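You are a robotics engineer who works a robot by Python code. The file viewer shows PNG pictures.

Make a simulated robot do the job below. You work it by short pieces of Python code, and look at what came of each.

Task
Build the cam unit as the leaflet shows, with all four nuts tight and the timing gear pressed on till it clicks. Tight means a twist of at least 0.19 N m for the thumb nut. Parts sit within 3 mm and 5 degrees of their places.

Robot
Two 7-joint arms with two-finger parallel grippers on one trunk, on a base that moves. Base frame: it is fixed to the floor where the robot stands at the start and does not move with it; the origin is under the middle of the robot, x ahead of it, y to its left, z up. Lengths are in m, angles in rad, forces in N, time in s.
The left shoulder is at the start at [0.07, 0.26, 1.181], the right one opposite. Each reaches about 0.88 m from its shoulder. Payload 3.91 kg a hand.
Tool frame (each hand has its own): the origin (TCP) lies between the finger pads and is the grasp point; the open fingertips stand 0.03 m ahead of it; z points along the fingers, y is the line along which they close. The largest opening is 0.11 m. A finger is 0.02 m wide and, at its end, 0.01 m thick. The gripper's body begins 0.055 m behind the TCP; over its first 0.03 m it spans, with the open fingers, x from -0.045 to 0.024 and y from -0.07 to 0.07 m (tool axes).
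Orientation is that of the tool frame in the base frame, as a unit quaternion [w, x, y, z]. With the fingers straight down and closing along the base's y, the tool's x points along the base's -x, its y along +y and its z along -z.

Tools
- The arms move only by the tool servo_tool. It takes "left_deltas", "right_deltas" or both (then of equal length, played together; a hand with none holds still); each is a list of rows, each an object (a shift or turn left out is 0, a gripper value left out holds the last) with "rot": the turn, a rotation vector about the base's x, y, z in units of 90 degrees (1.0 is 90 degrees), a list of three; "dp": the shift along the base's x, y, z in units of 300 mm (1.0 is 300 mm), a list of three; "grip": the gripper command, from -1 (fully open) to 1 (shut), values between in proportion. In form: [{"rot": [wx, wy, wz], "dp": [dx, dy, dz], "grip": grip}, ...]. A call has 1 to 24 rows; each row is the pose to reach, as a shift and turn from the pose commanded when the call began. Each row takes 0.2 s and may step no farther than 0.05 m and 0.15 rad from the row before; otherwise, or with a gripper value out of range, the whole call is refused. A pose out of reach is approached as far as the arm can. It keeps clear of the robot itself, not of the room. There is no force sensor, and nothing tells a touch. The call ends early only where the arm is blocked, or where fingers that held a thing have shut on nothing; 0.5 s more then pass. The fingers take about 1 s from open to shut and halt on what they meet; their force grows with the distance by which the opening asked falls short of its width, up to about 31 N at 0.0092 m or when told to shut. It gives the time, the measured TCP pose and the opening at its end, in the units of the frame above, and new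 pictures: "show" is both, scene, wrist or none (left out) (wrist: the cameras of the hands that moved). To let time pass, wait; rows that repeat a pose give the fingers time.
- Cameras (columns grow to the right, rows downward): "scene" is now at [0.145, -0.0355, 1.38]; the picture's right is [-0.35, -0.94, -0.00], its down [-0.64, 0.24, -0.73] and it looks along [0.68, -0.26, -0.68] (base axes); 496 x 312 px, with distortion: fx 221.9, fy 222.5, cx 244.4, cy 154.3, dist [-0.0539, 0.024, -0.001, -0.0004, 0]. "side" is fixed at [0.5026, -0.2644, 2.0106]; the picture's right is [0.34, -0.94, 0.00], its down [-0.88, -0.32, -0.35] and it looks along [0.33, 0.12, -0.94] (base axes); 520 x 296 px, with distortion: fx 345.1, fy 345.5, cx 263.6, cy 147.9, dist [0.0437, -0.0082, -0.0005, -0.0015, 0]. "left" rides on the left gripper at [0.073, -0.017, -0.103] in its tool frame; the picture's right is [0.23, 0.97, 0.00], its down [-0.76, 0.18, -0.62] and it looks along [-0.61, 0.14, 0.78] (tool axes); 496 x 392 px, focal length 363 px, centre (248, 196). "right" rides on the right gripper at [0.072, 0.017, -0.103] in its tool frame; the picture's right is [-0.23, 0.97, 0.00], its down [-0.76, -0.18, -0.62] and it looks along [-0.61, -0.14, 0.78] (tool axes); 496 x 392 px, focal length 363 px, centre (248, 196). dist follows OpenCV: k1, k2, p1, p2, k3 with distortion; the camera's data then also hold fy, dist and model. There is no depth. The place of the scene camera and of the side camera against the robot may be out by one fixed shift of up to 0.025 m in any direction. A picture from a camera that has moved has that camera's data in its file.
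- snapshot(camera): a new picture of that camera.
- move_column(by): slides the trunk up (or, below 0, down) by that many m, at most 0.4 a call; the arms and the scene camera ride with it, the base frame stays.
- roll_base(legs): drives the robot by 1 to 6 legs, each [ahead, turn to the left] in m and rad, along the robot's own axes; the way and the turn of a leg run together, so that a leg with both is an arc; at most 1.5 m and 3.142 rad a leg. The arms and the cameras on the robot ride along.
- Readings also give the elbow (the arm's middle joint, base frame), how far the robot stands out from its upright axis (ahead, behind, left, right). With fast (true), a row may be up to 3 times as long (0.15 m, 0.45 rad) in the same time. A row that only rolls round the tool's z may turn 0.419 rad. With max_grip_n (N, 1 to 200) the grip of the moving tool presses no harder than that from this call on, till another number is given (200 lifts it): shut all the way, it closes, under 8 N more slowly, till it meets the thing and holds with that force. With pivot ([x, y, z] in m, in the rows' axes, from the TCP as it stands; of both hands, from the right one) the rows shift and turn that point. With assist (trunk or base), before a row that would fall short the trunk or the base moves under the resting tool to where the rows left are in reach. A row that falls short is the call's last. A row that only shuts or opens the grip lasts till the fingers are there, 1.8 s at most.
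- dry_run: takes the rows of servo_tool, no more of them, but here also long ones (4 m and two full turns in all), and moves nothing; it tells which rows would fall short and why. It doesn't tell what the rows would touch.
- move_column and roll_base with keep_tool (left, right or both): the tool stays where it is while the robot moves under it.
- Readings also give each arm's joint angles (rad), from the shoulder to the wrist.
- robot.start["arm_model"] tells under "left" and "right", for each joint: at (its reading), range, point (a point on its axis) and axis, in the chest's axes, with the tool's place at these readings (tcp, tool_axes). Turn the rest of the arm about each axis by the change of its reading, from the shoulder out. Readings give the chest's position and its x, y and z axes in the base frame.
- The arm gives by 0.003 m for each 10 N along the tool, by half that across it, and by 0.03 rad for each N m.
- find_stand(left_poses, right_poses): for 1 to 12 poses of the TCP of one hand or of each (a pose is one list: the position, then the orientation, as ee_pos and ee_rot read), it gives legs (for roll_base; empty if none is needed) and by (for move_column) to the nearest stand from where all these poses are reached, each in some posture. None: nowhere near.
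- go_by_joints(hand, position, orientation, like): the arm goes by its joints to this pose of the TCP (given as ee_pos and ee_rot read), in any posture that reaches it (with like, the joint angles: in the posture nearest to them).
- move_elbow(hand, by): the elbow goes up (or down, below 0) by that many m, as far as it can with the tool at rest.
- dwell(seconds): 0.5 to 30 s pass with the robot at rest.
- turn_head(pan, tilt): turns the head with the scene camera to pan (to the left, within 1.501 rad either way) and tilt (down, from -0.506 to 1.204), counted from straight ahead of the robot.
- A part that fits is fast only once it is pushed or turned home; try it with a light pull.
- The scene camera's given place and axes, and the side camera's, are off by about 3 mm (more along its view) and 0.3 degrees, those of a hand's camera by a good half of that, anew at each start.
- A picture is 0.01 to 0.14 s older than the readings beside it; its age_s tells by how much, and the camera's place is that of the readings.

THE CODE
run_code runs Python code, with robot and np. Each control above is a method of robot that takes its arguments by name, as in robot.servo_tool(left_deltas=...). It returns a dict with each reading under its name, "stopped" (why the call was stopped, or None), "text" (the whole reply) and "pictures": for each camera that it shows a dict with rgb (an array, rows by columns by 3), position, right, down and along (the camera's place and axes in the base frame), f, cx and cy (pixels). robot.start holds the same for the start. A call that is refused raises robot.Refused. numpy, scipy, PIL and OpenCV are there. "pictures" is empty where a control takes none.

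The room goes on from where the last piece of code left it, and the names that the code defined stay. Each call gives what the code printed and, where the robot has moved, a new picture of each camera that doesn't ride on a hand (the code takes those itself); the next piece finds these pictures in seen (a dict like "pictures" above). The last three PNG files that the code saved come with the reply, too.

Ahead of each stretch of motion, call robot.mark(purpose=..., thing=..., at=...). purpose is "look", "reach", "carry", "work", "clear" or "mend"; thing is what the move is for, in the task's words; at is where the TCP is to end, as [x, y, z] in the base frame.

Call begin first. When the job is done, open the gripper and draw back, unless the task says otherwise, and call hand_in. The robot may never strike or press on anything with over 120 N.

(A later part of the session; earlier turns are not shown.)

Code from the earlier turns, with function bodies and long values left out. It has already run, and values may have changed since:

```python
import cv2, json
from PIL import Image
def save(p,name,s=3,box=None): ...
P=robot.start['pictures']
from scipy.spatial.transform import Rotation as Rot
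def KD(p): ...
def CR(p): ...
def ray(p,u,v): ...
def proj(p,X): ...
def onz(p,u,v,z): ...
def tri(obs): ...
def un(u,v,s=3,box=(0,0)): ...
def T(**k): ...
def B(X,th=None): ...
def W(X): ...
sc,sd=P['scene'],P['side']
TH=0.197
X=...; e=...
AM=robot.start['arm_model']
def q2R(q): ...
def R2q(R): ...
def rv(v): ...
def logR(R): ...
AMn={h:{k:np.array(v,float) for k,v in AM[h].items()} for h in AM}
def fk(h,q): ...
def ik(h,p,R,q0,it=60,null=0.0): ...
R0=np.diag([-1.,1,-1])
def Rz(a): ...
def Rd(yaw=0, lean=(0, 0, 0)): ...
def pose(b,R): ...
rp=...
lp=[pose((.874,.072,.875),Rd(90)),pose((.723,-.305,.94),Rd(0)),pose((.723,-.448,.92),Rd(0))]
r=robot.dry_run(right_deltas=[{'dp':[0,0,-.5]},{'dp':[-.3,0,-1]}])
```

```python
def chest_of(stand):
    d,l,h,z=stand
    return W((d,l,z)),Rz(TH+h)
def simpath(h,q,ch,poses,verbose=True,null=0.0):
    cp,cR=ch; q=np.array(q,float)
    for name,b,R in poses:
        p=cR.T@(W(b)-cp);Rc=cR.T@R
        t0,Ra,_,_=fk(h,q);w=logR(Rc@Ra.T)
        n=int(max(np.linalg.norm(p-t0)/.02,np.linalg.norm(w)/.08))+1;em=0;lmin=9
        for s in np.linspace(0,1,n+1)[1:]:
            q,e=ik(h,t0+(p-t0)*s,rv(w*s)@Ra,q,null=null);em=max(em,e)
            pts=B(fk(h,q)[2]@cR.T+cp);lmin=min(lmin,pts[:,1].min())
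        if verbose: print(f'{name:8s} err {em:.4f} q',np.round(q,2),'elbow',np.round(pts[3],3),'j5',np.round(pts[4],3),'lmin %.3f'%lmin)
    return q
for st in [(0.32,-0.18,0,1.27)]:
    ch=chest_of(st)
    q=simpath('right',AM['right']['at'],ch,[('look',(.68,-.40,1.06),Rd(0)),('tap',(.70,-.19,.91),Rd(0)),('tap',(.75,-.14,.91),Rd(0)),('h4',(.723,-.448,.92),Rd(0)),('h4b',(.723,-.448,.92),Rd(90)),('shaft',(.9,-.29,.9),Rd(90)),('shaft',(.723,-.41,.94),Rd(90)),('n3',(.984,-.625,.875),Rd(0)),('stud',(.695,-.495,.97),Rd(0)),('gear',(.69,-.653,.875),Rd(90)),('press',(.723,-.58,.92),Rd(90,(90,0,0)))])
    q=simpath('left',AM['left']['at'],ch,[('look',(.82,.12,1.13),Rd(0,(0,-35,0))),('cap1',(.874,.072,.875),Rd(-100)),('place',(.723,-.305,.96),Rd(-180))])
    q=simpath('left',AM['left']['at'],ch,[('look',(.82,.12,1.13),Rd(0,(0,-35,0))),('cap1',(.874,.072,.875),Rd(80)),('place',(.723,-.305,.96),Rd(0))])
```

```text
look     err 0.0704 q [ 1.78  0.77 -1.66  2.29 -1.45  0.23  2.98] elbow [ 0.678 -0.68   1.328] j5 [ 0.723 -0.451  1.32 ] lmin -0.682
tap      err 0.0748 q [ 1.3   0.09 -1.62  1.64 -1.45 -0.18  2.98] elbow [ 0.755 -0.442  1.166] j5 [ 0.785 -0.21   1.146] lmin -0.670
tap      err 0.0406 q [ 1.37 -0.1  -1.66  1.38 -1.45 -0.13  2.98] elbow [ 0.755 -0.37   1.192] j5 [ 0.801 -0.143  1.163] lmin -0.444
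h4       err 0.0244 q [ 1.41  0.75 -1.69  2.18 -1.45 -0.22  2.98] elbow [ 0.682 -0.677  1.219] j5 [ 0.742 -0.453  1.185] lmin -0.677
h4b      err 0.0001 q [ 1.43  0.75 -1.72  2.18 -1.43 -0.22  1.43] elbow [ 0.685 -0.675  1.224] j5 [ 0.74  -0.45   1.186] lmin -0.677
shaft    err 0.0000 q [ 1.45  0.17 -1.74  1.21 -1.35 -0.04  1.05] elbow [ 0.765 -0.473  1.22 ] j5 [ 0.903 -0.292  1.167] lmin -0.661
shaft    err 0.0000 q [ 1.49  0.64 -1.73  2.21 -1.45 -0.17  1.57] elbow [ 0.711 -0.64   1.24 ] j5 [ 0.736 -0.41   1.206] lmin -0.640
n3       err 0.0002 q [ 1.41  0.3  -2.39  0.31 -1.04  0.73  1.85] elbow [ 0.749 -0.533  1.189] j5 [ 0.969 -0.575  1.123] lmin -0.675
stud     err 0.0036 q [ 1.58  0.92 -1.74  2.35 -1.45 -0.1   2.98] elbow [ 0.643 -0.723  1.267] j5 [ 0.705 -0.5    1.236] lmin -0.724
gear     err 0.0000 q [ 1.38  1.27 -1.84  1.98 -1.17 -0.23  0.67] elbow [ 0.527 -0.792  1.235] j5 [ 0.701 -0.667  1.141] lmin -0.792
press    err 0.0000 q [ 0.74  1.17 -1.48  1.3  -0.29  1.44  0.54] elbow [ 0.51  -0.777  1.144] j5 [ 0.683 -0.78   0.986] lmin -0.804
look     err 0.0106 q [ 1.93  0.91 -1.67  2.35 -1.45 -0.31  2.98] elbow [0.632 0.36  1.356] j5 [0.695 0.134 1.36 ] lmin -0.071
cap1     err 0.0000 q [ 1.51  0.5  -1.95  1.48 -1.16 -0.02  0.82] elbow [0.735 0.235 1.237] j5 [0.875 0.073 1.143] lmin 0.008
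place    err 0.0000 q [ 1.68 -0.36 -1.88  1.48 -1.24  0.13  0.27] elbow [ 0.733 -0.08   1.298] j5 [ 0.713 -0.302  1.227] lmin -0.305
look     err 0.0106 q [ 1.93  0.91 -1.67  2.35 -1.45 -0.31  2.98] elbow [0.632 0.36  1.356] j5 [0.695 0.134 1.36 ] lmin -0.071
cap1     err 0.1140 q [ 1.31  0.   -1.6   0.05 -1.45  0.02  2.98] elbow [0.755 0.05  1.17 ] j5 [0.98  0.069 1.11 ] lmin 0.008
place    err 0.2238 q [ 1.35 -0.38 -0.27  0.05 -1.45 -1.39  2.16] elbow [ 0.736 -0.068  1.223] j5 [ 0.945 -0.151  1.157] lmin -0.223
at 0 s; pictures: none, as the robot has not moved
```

```python
for st in [(0.31,-0.19,0,1.31),(0.29,-0.18,-0.05,1.28)]:
    print(st);ch=chest_of(st)
    q=simpath('right',AM['right']['at'],ch,[('look',(.73,-.50,1.08),Rd(90)),('tap',(.70,-.19,.91),Rd(90)),('tap',(.75,-.14,.91),Rd(90)),('h4',(.723,-.448,.92),Rd(90)),('shaft',(.9,-.29,.9),Rd(90)),('shaft',(.723,-.41,.94),Rd(90)),('n3',(.984,-.625,.875),Rd(180)),('stud',(.695,-.495,.97),Rd(300)),('stud',(.695,-.495,.97),Rd(30)),('gear',(.69,-.653,.875),Rd(90)),('press',(.723,-.58,.92),Rd(90,(90,0,0)))])
    q=simpath('left',AM['left']['at'],ch,[('look',(.84,.08,1.13),Rd(-20,(0,-35,0))),('cap1',(.874,.072,.875),Rd(-100)),('place',(.723,-.305,.96),Rd(-180))])
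from scipy.optimize import least_squares
def roll_sim(s,legs,n=30):
    d,l,h=s;out=[]
    for a,t in legs:
        for i in range(n):
            h+=t/n/2;d+=a/n*np.cos(h);l+=a/n*np.sin(h);h+=t/n/2;out.append((d,l,h))
    return np.array(out)
for a1 in (0.0,0.04,0.08):
    goal=np.array([.30,-.185,-0.02])
    s=least_squares(lambda x:roll_sim((0,0,-TH),[(a1,x[0]),(x[1],x[2])])[-1]-goal,[-.6,.3,.8]).x
    o=roll_sim((0,0,-TH),[(a1,s[0]),(s[1],s[2])])
    print(a1,s,'hand corner l',(o[:,1]+.57*np.sin(o[:,2])-.45*np.cos(o[:,2])).min())
```

```text
(0.31, -0.19, 0, 1.31)
look     err 0.0000 q [ 2.2   0.71 -2.4   2.25 -0.99  0.14  1.39] elbow [ 0.637 -0.68   1.469] j5 [ 0.72  -0.498  1.347] lmin -0.685
tap      err 0.0000 q [ 1.66 -0.16 -2.22  1.82 -0.9  -0.07  1.93] elbow [ 0.75  -0.366  1.323] j5 [ 0.705 -0.188  1.177] lmin -0.665
tap      err 0.0000 q [ 1.64 -0.26 -2.22  1.53 -0.9   0.1   1.8 ] elbow [ 0.74  -0.329  1.317] j5 [ 0.743 -0.142  1.177] lmin -0.450
h4       err 0.0000 q [ 1.78  0.48 -2.48  2.1  -0.76 -0.2   1.44] elbow [ 0.721 -0.609  1.357] j5 [ 0.739 -0.45   1.186] lmin -0.609
shaft    err 0.0000 q [ 1.62 -0.01 -2.39  1.21 -0.8   0.31  1.32] elbow [ 0.759 -0.426  1.308] j5 [ 0.877 -0.284  1.164] lmin -0.595
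shaft    err 0.0000 q [ 1.8   0.4  -2.41  2.13 -0.81 -0.17  1.56] elbow [ 0.732 -0.579  1.369] j5 [ 0.736 -0.41   1.206] lmin -0.579
n3       err 0.0101 q [ 1.32  0.24 -2.55  0.22 -0.83  0.87 -1.1 ] elbow [ 0.733 -0.525  1.192] j5 [ 0.95  -0.57   1.117] lmin -0.622
stud     err 0.2734 q [ 1.18 -0.17 -2.55  0.05 -1.45  0.78 -2.98] elbow [ 0.713 -0.368  1.147] j5 [ 0.933 -0.338  1.074] lmin -0.626
stud     err 0.4802 q [ 1.62  0.4  -2.14  2.49 -1.45 -0.46 -2.98] elbow [ 0.739 -0.574  1.31 ] j5 [ 0.644 -0.382  1.216] lmin -0.608
gear     err 0.3220 q [ 1.38 -0.09 -2.55  2.49 -1.45 -1.13 -2.98] elbow [ 0.744 -0.4    1.214] j5 [ 0.547 -0.322  1.113] lmin -0.562
press    err 0.3821 q [ 1.4   0.28 -2.55  2.49 -1.45 -1.99 -2.98] elbow [ 0.738 -0.538  1.222] j5 [ 0.583 -0.403  1.111] lmin -0.539
look     err 0.0001 q [ 2.11  0.68 -2.16  2.26 -1.09 -0.44  2.71] elbow [0.655 0.289 1.453] j5 [0.718 0.083 1.362] lmin -0.085
cap1     err 0.0000 q [ 1.61  0.37 -2.39  1.42 -0.77  0.15  0.92] elbow [0.741 0.186 1.302] j5 [0.864 0.067 1.142] lmin -0.002
place    err 0.0002 q [ 1.7  -0.38 -2.08  1.47 -1.03  0.17  0.3 ] elbow [ 0.72  -0.096  1.339] j5 [ 0.71  -0.301  1.226] lmin -0.305
(0.29, -0.18, -0.05, 1.28)
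look     err 0.0000 q [ 2.25  0.63 -2.39  2.13 -0.98  0.26  1.3 ] elbow [ 0.597 -0.663  1.462] j5 [ 0.711 -0.495  1.345] lmin -0.670
tap      err 0.0000 q [ 1.74 -0.17 -2.21  1.79 -0.89  0.03  1.87] elbow [ 0.717 -0.373  1.323] j5 [ 0.698 -0.191  1.178] lmin -0.652
tap      err 0.0000 q [ 1.71 -0.29 -2.22  1.48 -0.89  0.19  1.74] elbow [ 0.708 -0.331  1.313] j5 [ 0.735 -0.143  1.176] lmin -0.443
h4       err 0.0000 q [ 1.86  0.44 -2.47  2.04 -0.77 -0.08  1.39] elbow [ 0.682 -0.605  1.356] j5 [ 0.729 -0.449  1.187] lmin -0.605
shaft    err 0.0000 q [ 1.66 -0.08 -2.42  1.09 -0.81  0.44  1.26] elbow [ 0.725 -0.41   1.291] j5 [ 0.868 -0.28   1.16 ] lmin -0.591
shaft    err 0.0000 q [ 1.88  0.37 -2.39  2.06 -0.82 -0.05  1.5 ] elbow [ 0.691 -0.578  1.367] j5 [ 0.727 -0.41   1.207] lmin -0.578
n3       err 0.0361 q [ 1.34  0.16 -2.55  0.12 -0.88  0.95 -1.15] elbow [ 0.704 -0.506  1.168] j5 [ 0.927 -0.558  1.118] lmin -0.613
stud     err 0.2658 q [ 1.26 -0.2  -2.55  0.05 -1.45  0.8  -2.98] elbow [ 0.693 -0.369  1.144] j5 [ 0.92  -0.344  1.089] lmin -0.622
stud     err 0.4938 q [ 1.22  0.28 -2.55  0.05  1.45  1.99 -2.54] elbow [ 0.679 -0.546  1.128] j5 [ 0.888 -0.63   1.065] lmin -0.630
gear     err 0.2968 q [ 1.11  0.37 -2.55  0.05  1.45  1.99 -2.98] elbow [ 0.651 -0.58   1.099] j5 [ 0.844 -0.685  1.018] lmin -0.685
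press    err 0.2252 q [ 0.42  0.78 -0.57  1.13  1.45  1.99 -2.98] elbow [ 0.473 -0.704  1.034] j5 [ 0.69  -0.728  0.951] lmin -0.777
look     err 0.0001 q [ 2.19  0.71 -2.16  2.24 -1.12 -0.35  2.72] elbow [0.642 0.29  1.442] j5 [0.711 0.082 1.361] lmin -0.101
cap1     err 0.0000 q [ 1.68  0.41 -2.4   1.45 -0.8   0.18  0.95] elbow [0.735 0.19  1.295] j5 [0.861 0.066 1.141] lmin 0.004
place    err 0.0000 q [ 1.85 -0.38 -2.19  1.5  -0.86  0.31  0.39] elbow [ 0.697 -0.104  1.358] j5 [ 0.701 -0.296  1.224] lmin -0.305
0.0 [-0.8882  0.3697  1.0652] hand corner l -0.8179043872339917
0.04 [-0.8687  0.3286  1.0457] hand corner l -0.8241985536791735
0.08 [-0.8492  0.2875  1.0262] hand corner l -0.8311706568017871
at 0 s; pictures: none, as the robot has not moved
```

```python
LOG=[];PICS=[]
st=dict(robot.start)
cmd={h:[np.array(st[h+'_ee_pos']),q2R(st[h+'_ee_rot']),0.11] for h in ('left','right')}
def w2g(w): return float(np.clip(1-2*w/0.11,-1,1))
def upd(r,tag=''):
    global st
    st.update({k:v for k,v in r.items() if k not in('pictures',)})
    LOG.append((tag,{k:v for k,v in r.items() if k!='pictures'},{h:[np.array(x) for x in cmd[h]] for h in cmd}))
    if r.get('stopped'): print('STOPPED',r['stopped'])
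def show(hs=('right',)):
    for h in hs:
        p=np.array(st[h+'_ee_pos']);R=q2R(st[h+'_ee_rot'])
        print(h,'t',st['t'],'tcp',B(p),'err mm',np.round(B(p-cmd[h][0])*1e3,1),'rot err mrad',np.round(B(logR(R@cmd[h][1].T))*1e3,1),'w',st[h+'_width'],'\n   q',st[h+'_joint angles'],'elbow',B(st[h+'_elbow']),'chest',B(st['chest position']))
def plan(h,wps,n=None,sm=1.6):
    # wps: (bench pos, R, width, metres per row)
    p0,Ra,w0=cmd[h];ts=[0];K=[(p0,Ra,w0)]
    for wp in wps:
        b,R,w,v=(list(wp)+[None]*4)[:4]
        p=K[-1][0] if b is None else W(b);R=K[-1][1] if R is None else R;w=K[-1][2] if w is None else w;v=v or .045
        ts.append(ts[-1]+max(np.linalg.norm(p-K[-1][0])/v,np.linalg.norm(logR(R@K[-1][1].T))/.14,abs(w-K[-1][2])/.022,.05));K.append((p,R,w))
    ts=np.array(ts);N=n or int(np.ceil(ts[-1]+sm));ts*=(N-sm)/ts[-1]
    from scipy.spatial.transform import Slerp
    S=Slerp(ts,Rot.from_matrix([k[1] for k in K]));PP=np.array([k[0] for k in K]);out=[]
    for i in range(1,N+1):
        tt=np.clip(i-np.linspace(0,sm,11),0,ts[-1])
        out.append((np.array([np.interp(tt,ts,PP[:,j]).mean() for j in range(3)]),S(tt).mean().as_matrix(),np.interp(tt,ts,[k[2] for k in K]).mean()))
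    out[-1]=K[-1]
    return out
def rows(h,tr):
    p0,Ra,_=cmd[h]
    return [{'dp':[float(x) for x in (p-p0)/.3],'rot':[float(x) for x in logR(R@Ra.T)/(np.pi/2)],'grip':w2g(w)} for p,R,w in tr]
def play(trs,tag='',**kw):
    N=len(next(iter(trs.values())))
    for a in range(0,N,24):
        r=robot.servo_tool(**{h+'_deltas':rows(h,t[a:a+24]) for h,t in trs.items()},**kw)
        for h,t in trs.items(): cmd[h]=list(t[a:a+24][-1])
        upd(r,tag)
        if r['stopped']: print(r['text']);raise RuntimeError('stopped')
    return r
def go(h,wps,tag='',sm=1.6,**kw):
    r=play({h:plan(h,wps,sm=sm)},tag,**kw);show((h,));return r
def go2(lw,rw,tag='',**kw):
    n=max(len(plan('left',lw)),len(plan('right',rw)))
    r=play({'left':plan('left',lw,n),'right':plan('right',rw,n)},tag,**kw);show(('left','right'));return r
def dry(h,wps):
    tr=plan(h,wps);n=len(tr)
    if n>24: tr=[tr[int(i)] for i in np.linspace(0,n-1,24).round()]
    print(h,n,'rows:',robot.dry_run(**{h+'_deltas':rows(h,tr)})['text'])
def mark(purpose,thing,b): robot.mark(purpose=purpose,thing=thing,at=[float(x) for x in W(b)])
def snap(c,n=1):
    ps=[robot.snapshot(camera=c) for i in range(n)]
    p=dict(ps[-1]['pictures'][c]);p['f32']=np.mean([x['pictures'][c]['rgb'] for x in ps],0).astype(np.float32);p['rgb']=p['f32'].round().astype(np.uint8)
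    p['cam']=c;p['st']={k:v for k,v in st.items() if k not in('pictures','arm_model','text')};p['cmd']={h:[np.array(x) for x in cmd[h]] for h in cmd};p['id']=len(PICS);PICS.append(p)
    return p
Rb=Rz(-TH)
lw=[(B((.48,.265,1.063)),Rb@Rd(-14,(0,-29,0)))]
rw=[(B((.43,-.24,1.03)),Rb@Rd(75))]
dry('left',lw);dry('right',rw)
```

```text
left 8 rows: every row is in reach
right 11 rows: every row is in reach
at 0 s; pictures: scene, side
```

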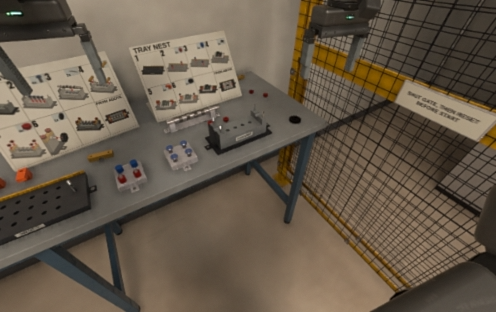

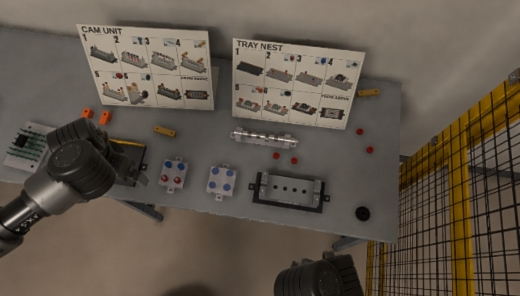

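```python
rw=[(B((.39,-.23,1.0)),Rb@Rd(20,(0,10,0)))]
dry('right',rw)
mark('reach','tappets and leaflet',rw[0][0])
go2(lw,rw,'ready')
r=robot.move_column(by=0.10)
for h in cmd: cmd[h][0]=cmd[h][0]+[0,0,.1]
upd(r,'col');show(('left','right'));print(r['text'])
goal=np.array([.32,-.19,0.0]);a1=.04
s=least_squares(lambda x:roll_sim((0,0,-TH),[(a1,x[0]),(x[1],x[2])])[-1]-goal,[-.6,.3,.8]).x
legs=[[a1,float(s[0])],[float(s[1]),float(s[2])]];o=roll_sim((0,0,-TH),legs);e=st['right_elbow']
print(legs,'elbow l min',(o[:,1]+e[0]*np.sin(o[:,2])+e[1]*np.cos(o[:,2])).min())
```

```text
right 9 rows: every row is in reach
left t 2.4 tcp [0.5225 0.1653 1.0628] err mm [-0.1 -0.6 -0.2] rot err mrad [1.2 0.7 0.3] w 0.11 
   q [2.328, 0.677, -2.124, 2.386, -1.155, -0.14, 2.95] elbow [0.3942 0.4086 1.3822] chest [0.0001 0.0003 1.1809]
right t 2.4 tcp [ 0.3372 -0.2995  1.0004] err mm [-0.2  2.4  0.4] rot err mrad [-2.3 -3.6  0.2] w 0.1101 
   q [2.197, 0.548, -2.164, 2.264, -1.052, 0.431, 2.847] elbow [ 0.2596 -0.4959  1.3662] chest [0.0001 0.0003 1.1809]
left t 4.2 tcp [0.5215 0.1651 1.1628] err mm [-1.1 -0.8 -0.2] rot err mrad [ 0.5  3.1 -2.1] w 0.11 
   q [2.337, 0.672, -2.14, 2.386, -1.143, -0.14, 2.948] elbow [0.3932 0.405  1.4821] chest [0.0008 0.0004 1.2801]
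right t 4.2 tcp [ 0.3386 -0.3006  1.1006] err mm [1.2 1.3 0.6] rot err mrad [-2.5 -1.5 -1.7] w 0.1101 
   q [2.199, 0.548, -2.168, 2.26, -1.051, 0.433, 2.845] elbow [ 0.2636 -0.494   1.4655] chest [0.0008 0.0004 1.2801]
t: 4.2
left_ee_pos: [0.4791, 0.264, 1.1628]
left_ee_rot: [0.247, 0.119, 0.961, 0.03]
left_width: 0.11
left_joint angles: [2.337, 0.672, -2.14, 2.386, -1.143, -0.14, 2.948]
left_elbow: [0.3063, 0.4741, 1.4821]
right_ee_pos: [0.3909, -0.2285, 1.1006]
right_ee_rot: [-0.085, -0.172, 0.981, 0.014]
right_width: 0.1101
right_joint angles: [2.199, 0.548, -2.168, 2.26, -1.051, 0.433, 2.845]
right_elbow: [0.3552, -0.4328, 1.4655]
trunk travel left (down, up): [-0.791, 0.149]
robot x, y, heading: [-0.0015, -0.0021, 0.002]
stands out: [0.516, 0.284, 0.554, 0.513]
chest position: [0.0007, 0.0005, 1.2801]
chest axes: [[1.0, 0.0, -0.0005], [0.0, 1.0, 0.0], [0.0005, 0.0, 1.0]]
head pan, tilt: [-0.358, 0.752]
[[0.04, -0.854118464439393], [0.34937372957172413, 1.051118464439388]] elbow l min -0.7011376079980417
at 4 s; pictures: scene, side
```

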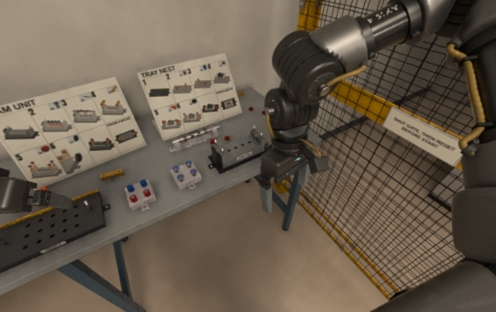

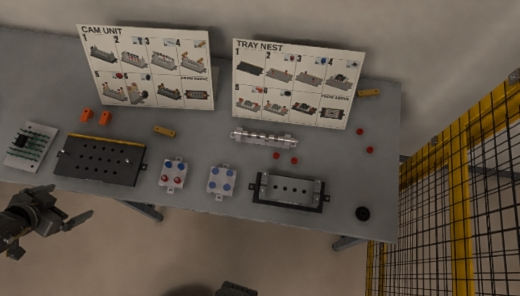

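```python
side0=snap('side',8);scene0=snap('scene',4)
mark('reach','cam unit',(.71,-.42,1.10))
old={h:[np.array(x) for x in cmd[h]] for h in cmd};c0=np.array(st['chest position'])
r=robot.roll_base(legs=legs);upd(r,'roll');print(r['text'])
Rc=np.array(st['chest axes']).T;hd=np.arctan2(Rc[1,0],Rc[0,0]);print('heading',hd)
for h in cmd:
    cmd[h][0]=Rz(hd)@(old[h][0]-c0)+st['chest position'];cmd[h][1]=Rz(hd)@old[h][1]
show(('left','right'))
pl=snap('left',8);pr=snap('right',6)
save(pl['rgb'][::-1,::-1],'a.png',4,(60,140,440,392));save(pr,'b.png')
```

```text
t: 10.0
left_ee_pos: [0.7716, 0.2218, 1.1609]
left_ee_rot: [0.243, 0.029, 0.968, 0.054]
left_width: 0.11
left_joint angles: [2.335, 0.674, -2.136, 2.386, -1.145, -0.141, 2.95]
left_elbow: [0.5627, 0.3932, 1.4858]
right_ee_pos: [0.7764, -0.2799, 1.1001]
right_ee_rot: [-0.087, -0.264, 0.961, 0.008]
right_width: 0.1101
right_joint angles: [2.196, 0.552, -2.164, 2.257, -1.052, 0.436, 2.84]
right_elbow: [0.7769, -0.4936, 1.4637]
trunk travel left (down, up): [-0.791, 0.149]
robot x, y, heading: [0.3489, -0.1259, 0.186]
stands out: [0.516, 0.284, 0.555, 0.514]
chest position: [0.3499, -0.1272, 1.2811]
chest axes: [[0.9823, 0.1872, -0.0006], [-0.1872, 0.9823, -0.0004], [0.0006, 0.0005, 1.0]]
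head pan, tilt: [-0.358, 0.752]
heading 0.18831506336429077
left t 10.0 tcp [0.8001 0.0665 1.1609] err mm [ 0.3 -0.6 -3.1] rot err mrad [ 2.1  2.9 -3.3] w 0.11 
   q [2.335, 0.674, -2.136, 2.386, -1.145, -0.141, 2.95] elbow [0.6288 0.2755 1.4858] chest [ 0.3182 -0.1932  1.2811]
right t 10.0 tcp [ 0.7066 -0.4264  1.1001] err mm [ 1.1  0.6 -0.9] rot err mrad [ 1.9  0.3 -1.3] w 0.1101 
   q [2.196, 0.552, -2.164, 2.257, -1.052, 0.436, 2.84] elbow [ 0.6653 -0.6361  1.4637] chest [ 0.3182 -0.1932  1.2811]
at 10 s; pictures: scene, side, a.png, b.png
```

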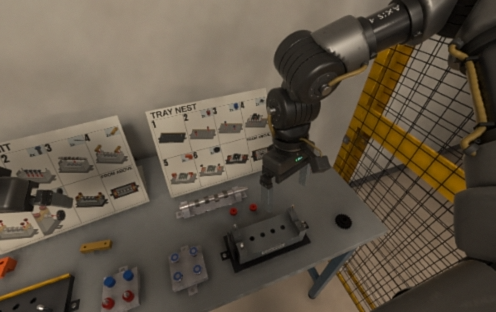

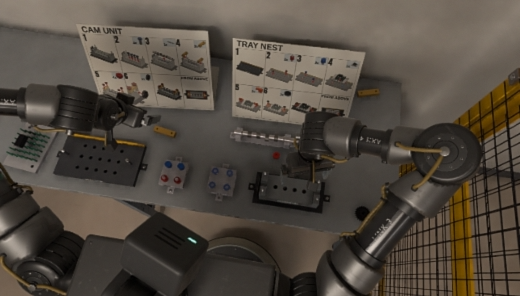

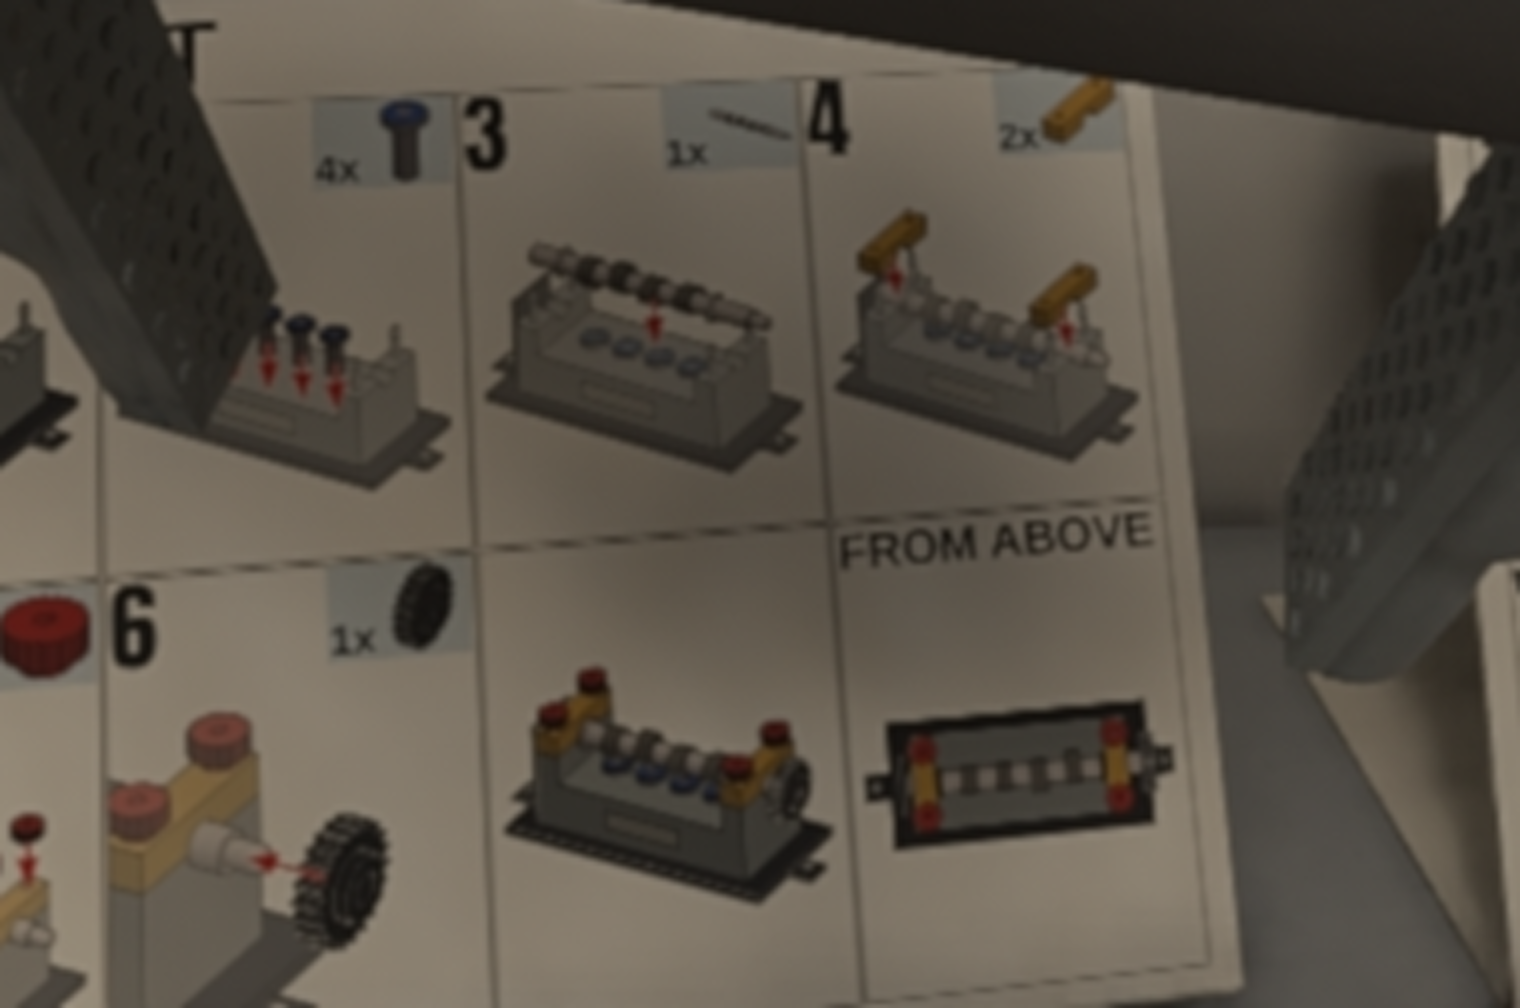

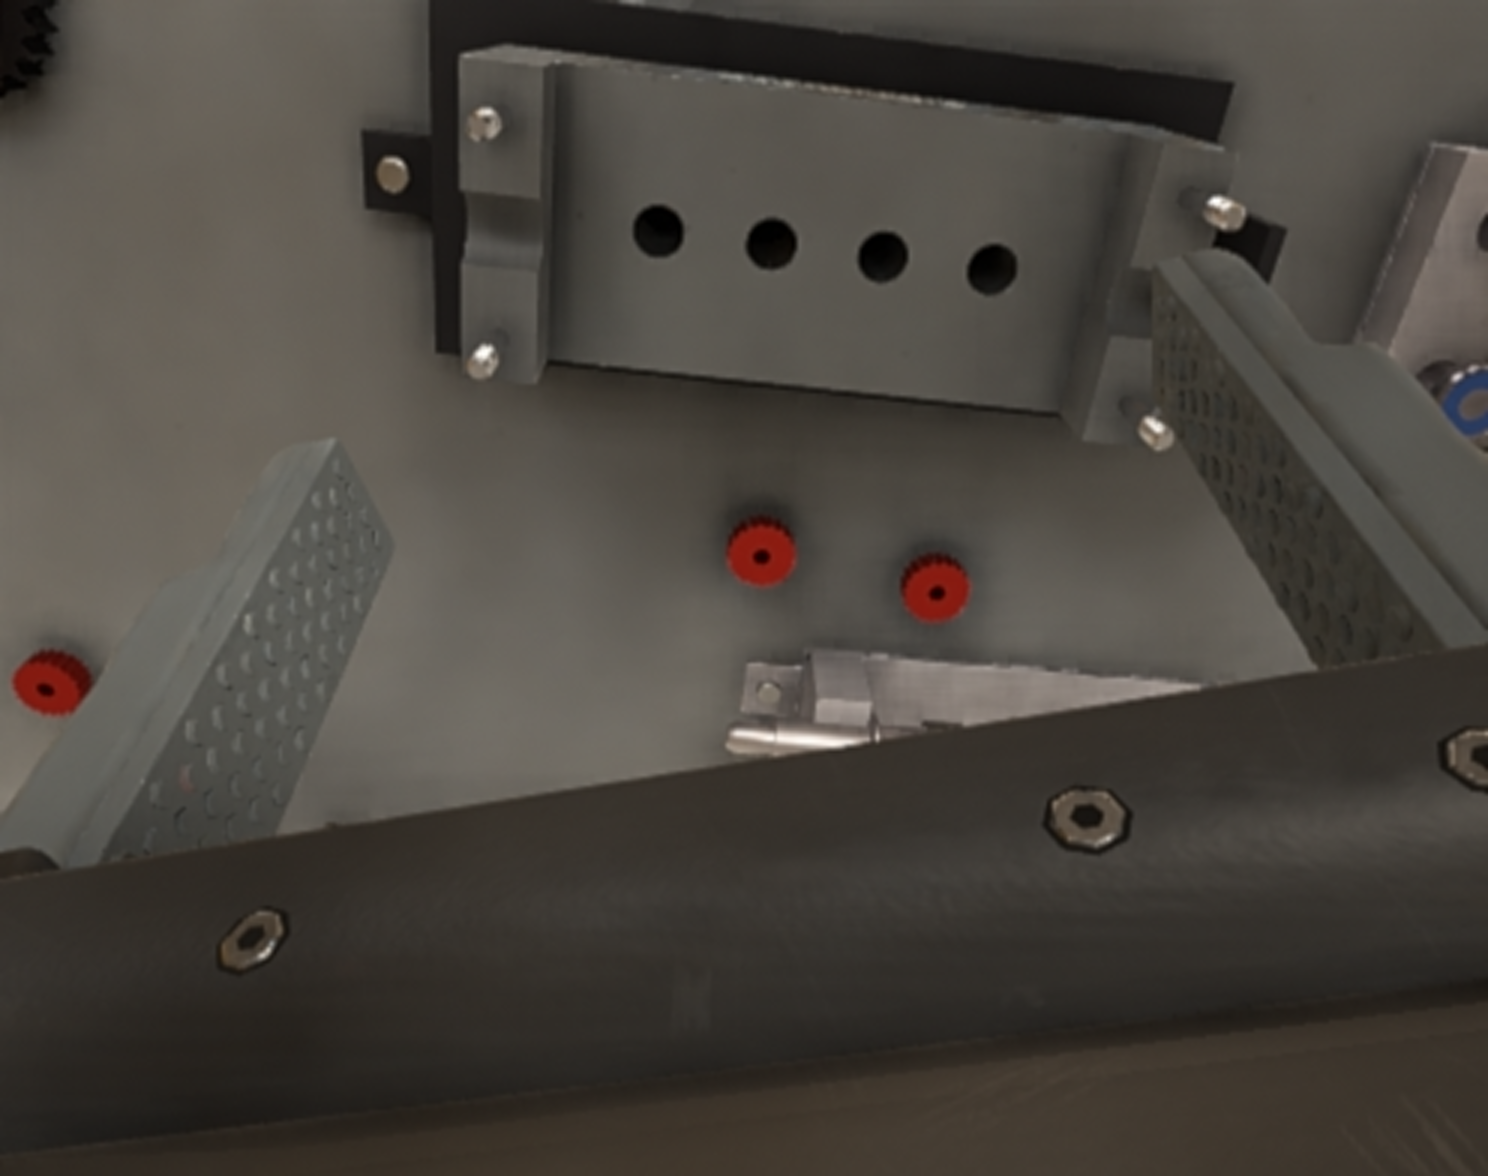

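```python
def zoom(p,box,s,name,gain=1.0,flip=False,sharp=0.0,gamma=1.0,pts=None):
    im=p.get('f32',p['rgb']).astype(np.float32)
    if flip: im=im[::-1,::-1]
    if sharp: im=im+sharp*(im-cv2.GaussianBlur(np.ascontiguousarray(im),(0,0),1.0))
    im=cv2.resize(np.ascontiguousarray(im[box[1]:box[3],box[0]:box[2]]),None,fx=s,fy=s,interpolation=cv2.INTER_CUBIC)
    im=(255*(np.clip(im*gain,0,255)/255)**gamma).astype(np.uint8)
    if pts is not None:
        for u,v in pts:
            if abs(u)<3000 and abs(v)<3000: cv2.circle(im,(int(round(((u-box[0]+.5)*s-.5)*4)),int(round(((v-box[1]+.5)*s-.5)*4))),5,(0,255,0),-1,cv2.LINE_AA,2)
    if name: Image.fromarray(im).save(name)
    return im
zoom(pl,(170,150,360,270),8,'a.png',1.8,True,1.5)
zoom(pl,(60,275,190,392),9,'b.png',1.8,True,1.5,0.8)
zoom(pl,(178,295,362,375),8,'c.png',1.8,True,1.5,0.8)
```

```text
at 10 s; pictures: a.png, b.png, c.png
```

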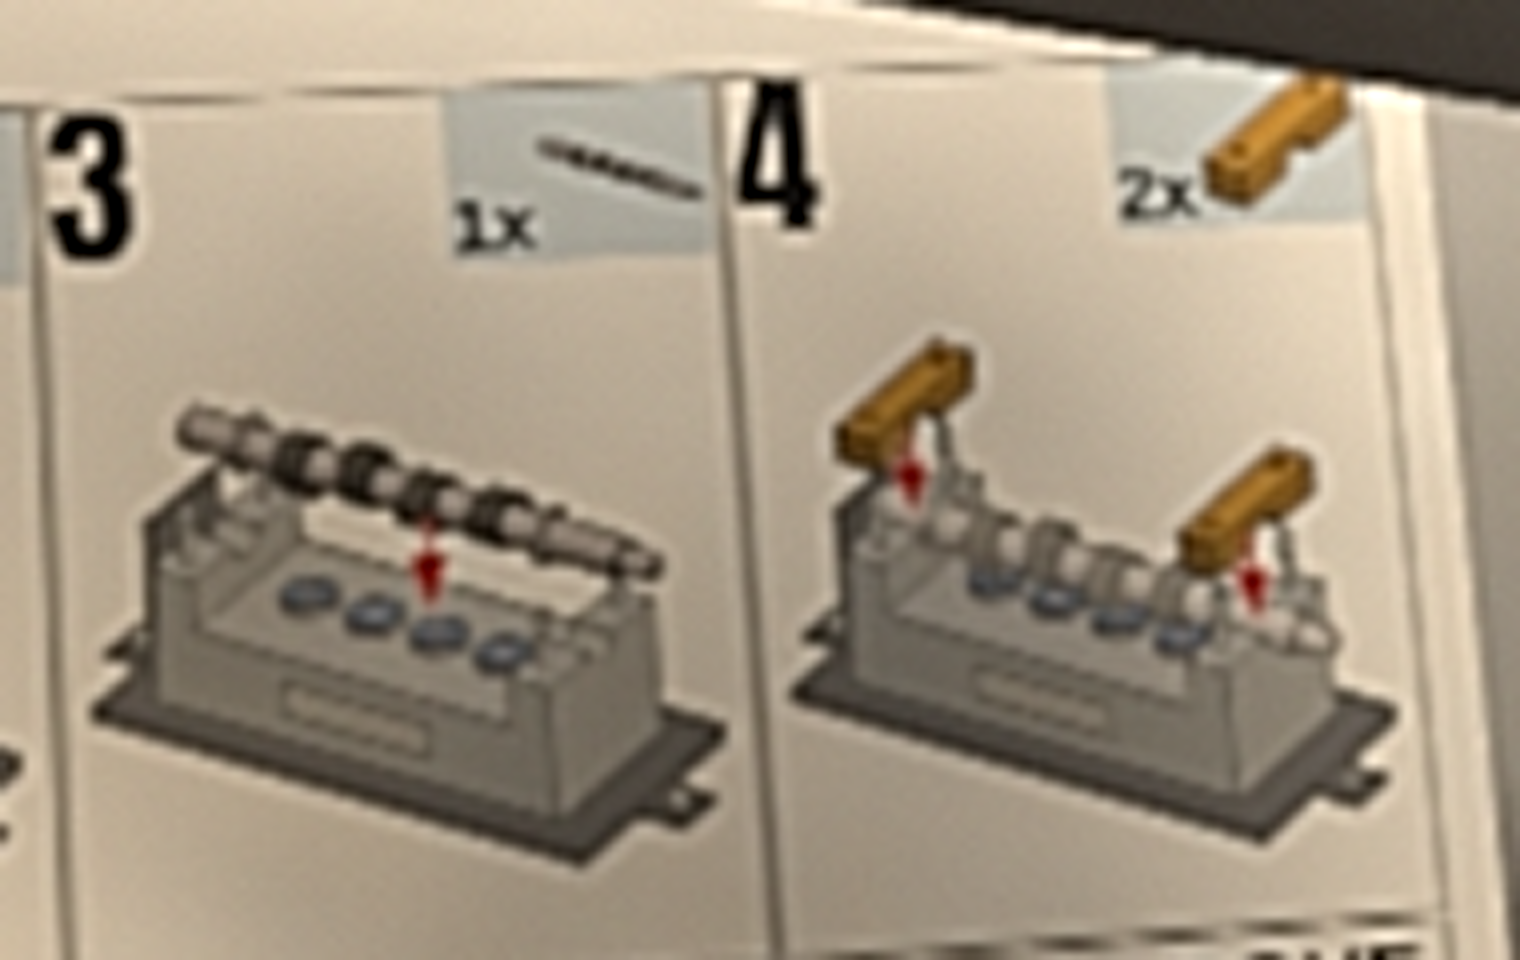

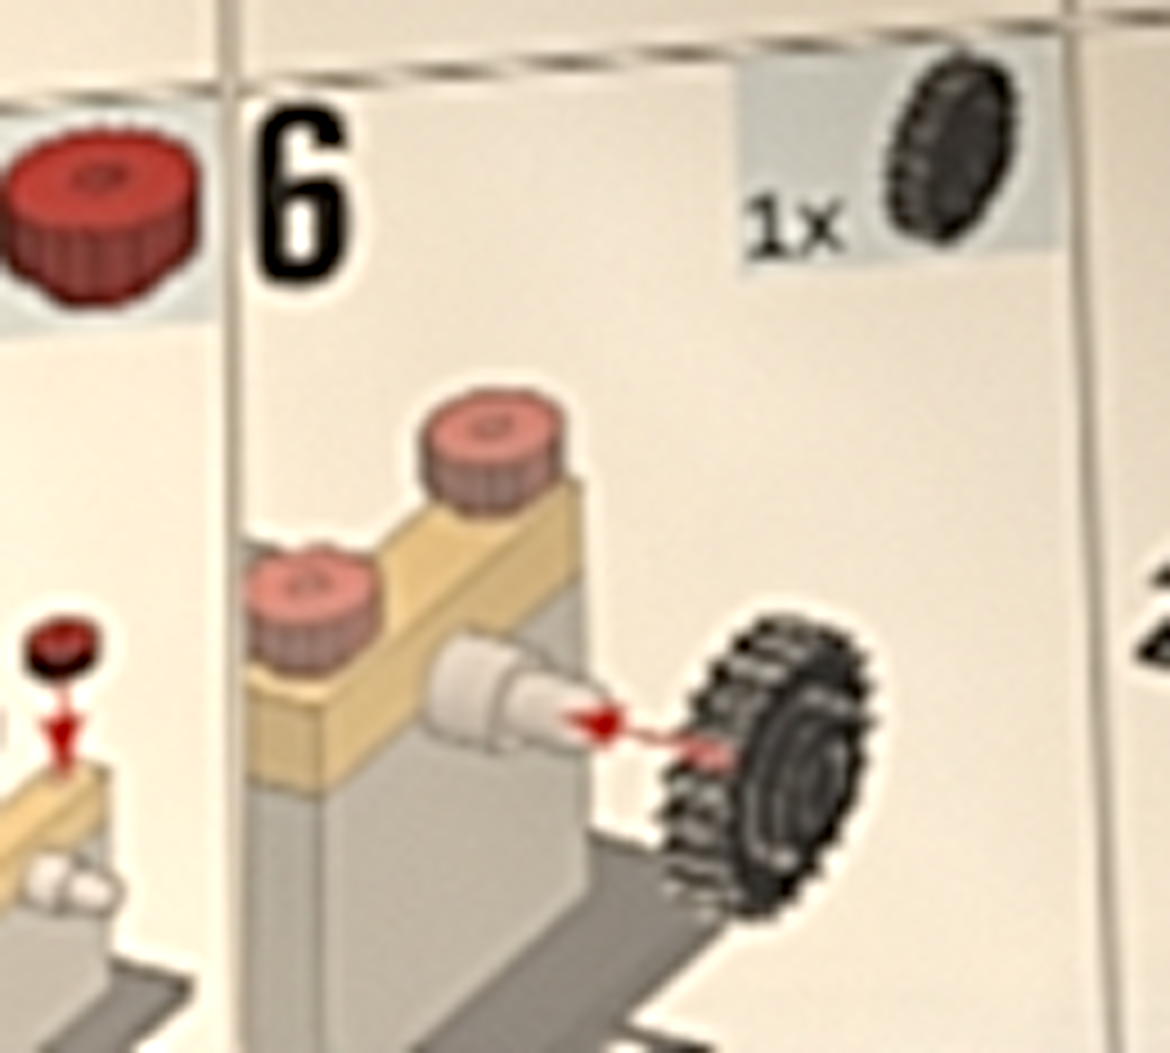

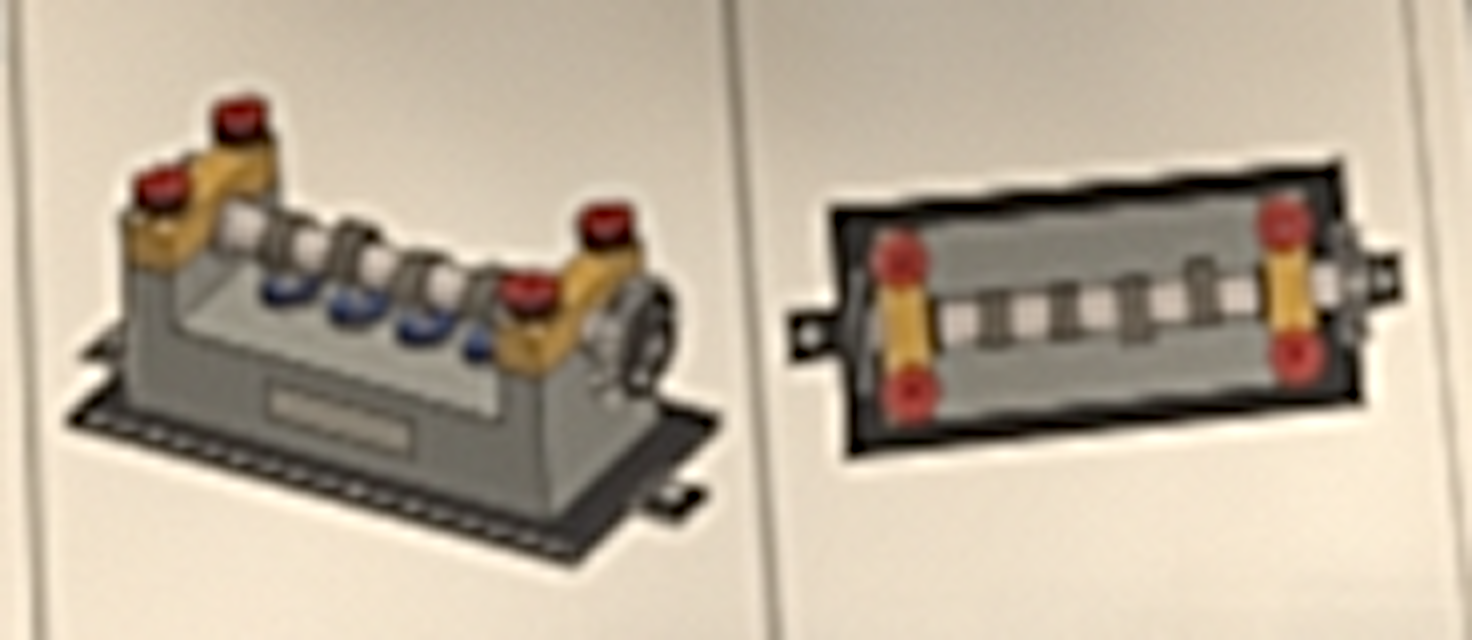

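```python
def fkw(h,s):
    t,R,_,_=fk(h,np.array(s[h+'_joint angles']));Rc=np.array(s['chest axes']).T
    return Rc@t+s['chest position'],Rc@R
for h in ('left','right'): P[h]['st']=robot.start;P[h]['cam']=h
def rel(p):
    h=p['cam'];s=p['st']
    L=[('read',np.array(s[h+'_ee_pos']),q2R(s[h+'_ee_rot'])),('fk',*fkw(h,s))]
    if 'cmd' in p: L.append(('cmd',*p['cmd'][h][:2]))
    for n,t,R in L: print(h,n,R.T@(p['position']-t),logR(R.T@CR(p)))
for p in (P['right'],pr,P['left'],pl): rel(p)
print(robot.snapshot(camera='right')['text'])
def samp(im,uv):
    uv=np.asarray(uv,np.float32)
    return cv2.remap(im,uv[...,0],uv[...,1],cv2.INTER_CUBIC,borderMode=cv2.BORDER_REPLICATE)
def gray(p): return p.get('f32',p['rgb']).astype(np.float32).mean(2)
def chan(p,k):
    im=p.get('f32',p['rgb']).astype(np.float32)
    if k=='blue': return im[...,2]-im[...,0]
    if k=='red': return im[...,0]-im[...,1]
    if k=='yel': return im[...,0]-im[...,2]
    if k=='dark': return -im.mean(2)
    if k=='R': return im[...,0]
    if k=='-R': return -im[...,0]
    if k=='-G': return -im[...,1]
    if k=='-B': return -im[...,2]
    return im.mean(2)
def edges(im,uv,nrm,rng=3.0,sign=-1):
    s=np.arange(-rng,rng+.01,.25)
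    pr_=samp(np.ascontiguousarray(im),uv[:,None,:]+s[None,:,None]*nrm[:,None,:])
    from scipy.ndimage import gaussian_filter1d
    g=gaussian_filter1d(pr_,2.0,axis=1,order=1,mode='nearest');g=abs(g) if sign==0 else g*sign
    i=np.clip(g.argmax(1),1,len(s)-2);k=np.arange(len(uv));a,b,c=g[k,i-1],g[k,i],g[k,i+1]
    d=s[i]+.25*np.clip(.5*(a-c)/(a-2*b+c-1e-9),-1,1)
    return uv+d[:,None]*nrm,b*4
def onzs(p,uv,z): return np.array([onz(p,u,v,z) for u,v in uv])
def circ(p,uv,z,r,k='dark',rng=3.0,arc=None,fixr=False):
    # horizontal circle, channel k higher inside; returns projected centre, bench centre, radius, rms
    c=onz(p,*uv,z);im=chan(p,k)
    for it in range(4):
        a=np.radians(np.arange(0,360,6.) if arc is None else np.concatenate([np.arange(x,y,4.) for x,y in arc]))+TH
        n=np.c_[np.cos(a),np.sin(a),0*a];u0=proj(p,c+r*n);nn=proj(p,c+1.05*r*n)-u0;nn/=np.linalg.norm(nn,axis=1)[:,None]
        e,g=edges(im,u0,nn,rng if it<2 else min(rng,2));ok=g>.3*np.median(g);X=onzs(p,e[ok],z)
        s=least_squares(lambda x:np.hypot(X[:,0]-x[0],X[:,1]-x[1])-(r if fixr else x[2]),[c[0],c[1],r],loss='cauchy',f_scale=2e-4,x_scale=1e-3)
        c=np.array([s.x[0],s.x[1],z]);r=r if fixr else s.x[2]
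    return proj(p,c)[0],B(c),round(r,5),round(float(np.median(abs(s.fun))),5)
OBS=[]
for n,uv in [('h4',(658,231)),('h3',(771,244)),('h2',(882,257)),('h1',(991,269))]:
    o=circ(pr,un(*uv),.89,.007);print(n,o);OBS.append((pr,n,o[0]))
for n,uv in [('h4',(1034,548)),('h3',(1101,524)),('h2',(1170,501))]:
    o=circ(P['right'],un(*uv),.89,.007);print(n,o);OBS.append((P['right'],n,o[0]))
for n in ('h4','h3','h2'):
    X,e=tri([(p,*uv) for p,m,uv in OBS if m==n]);print(n,B(X),e)
```

```text
right read [ 0.0741  0.0168 -0.1053] [-0.479  -0.6025  1.7233]
right fk [ 0.0736  0.0162 -0.1041] [-0.4782 -0.6038  1.7254]
right read [ 0.0738  0.0184 -0.1033] [-0.4777 -0.6022  1.7227]
right fk [ 0.0732  0.0176 -0.103 ] [-0.4772 -0.6017  1.7235]
right cmd [ 0.0724  0.0185 -0.1026] [-0.4793 -0.6011  1.7244]
left read [ 0.0721 -0.0183 -0.1032] [-0.5688 -0.4519  1.2875]
left fk [ 0.0718 -0.0184 -0.1034] [-0.5679 -0.4489  1.2871]
left read [ 0.071  -0.0181 -0.1039] [-0.5674 -0.4504  1.2846]
left fk [ 0.071  -0.0183 -0.1026] [-0.5673 -0.4501  1.2893]
left cmd [ 0.0718 -0.0187 -0.1013] [-0.5644 -0.4496  1.2888]
taken
h4 (array([219.0233,  76.7884]), array([ 0.7112, -0.4452,  0.89  ]), np.float64(0.00725), 5e-05)
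h3 (array([256.7266,  81.0479]), array([ 0.7113, -0.4124,  0.89  ]), np.float64(0.00723), 5e-05)
h2 (array([293.8343,  85.3038]), array([ 0.7115, -0.3795,  0.89  ]), np.float64(0.00725), 5e-05)
h1 (array([330.2491,  89.502 ]), array([ 0.7118, -0.3468,  0.89  ]), np.float64(0.00729), 7e-05)
h4 (array([344.4238, 182.2642]), array([ 0.7161, -0.4468,  0.89  ]), np.float64(0.00717), 5e-05)
h3 (array([366.6506, 174.6704]), array([ 0.716 , -0.4142,  0.89  ]), np.float64(0.00712), 8e-05)
h2 (array([389.743 , 167.0133]), array([ 0.7164, -0.3815,  0.89  ]), np.float64(0.00717), 8e-05)
h4 [ 0.7098 -0.4458  0.8977] [0.0009 0.0009]
h3 [ 0.7099 -0.4138  0.8976] [0.0009 0.0009]
h2 [ 0.71   -0.3818  0.8981] [0.0009 0.0009]
at 10 s; pictures: none, as the robot has not moved
```

```python
HE={'right':[np.array([.0731,.0174,-.1033]),rv([-.4783,-.6023,1.7238])],'left':[np.array([.0719,-.0179,-.1030]),rv([-.5673,-.4502,1.2874])]}
def toolcam(h):
    t,R=HE[h];return dict(position=t,right=R[:,0],down=R[:,1],along=R[:,2],f=363.1,cx=247.5,cy=195.5)
tc=toolcam('right')
pts=proj(tc,np.array([[x,y,z] for x in(-.01,.01) for y in(-.055,.055,-.065,.065) for z in(.03,0)]))
print(pts)
zoom(pr,(20,130,150,260),9,'a.png',1.5,sharp=1,pts=pts)
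zoom(pr,(366,70,496,200),9,'b.png',1.5,sharp=1,pts=pts)
zoom(P['right'],(366,70,496,200),9,'c.png',1.5,sharp=.5,pts=pts)
```

```text
[[133.7834 180.4144]
 [114.9403 225.8815]
 [382.3301 131.2498]
 [407.4858 173.1696]
 [113.4929 184.428 ]
 [ 91.5035 230.1045]
 [407.5163 126.2677]
 [437.7054 167.7245]
 [113.9488 143.0125]
 [ 89.7385 185.9585]
 [382.2225  85.2625]
 [410.0388 122.1674]
 [ 92.2436 147.6848]
 [ 64.3992 191.0051]
 [409.6575  79.3567]
 [443.554  115.4925]]
at 10 s; pictures: a.png, b.png, c.png
```

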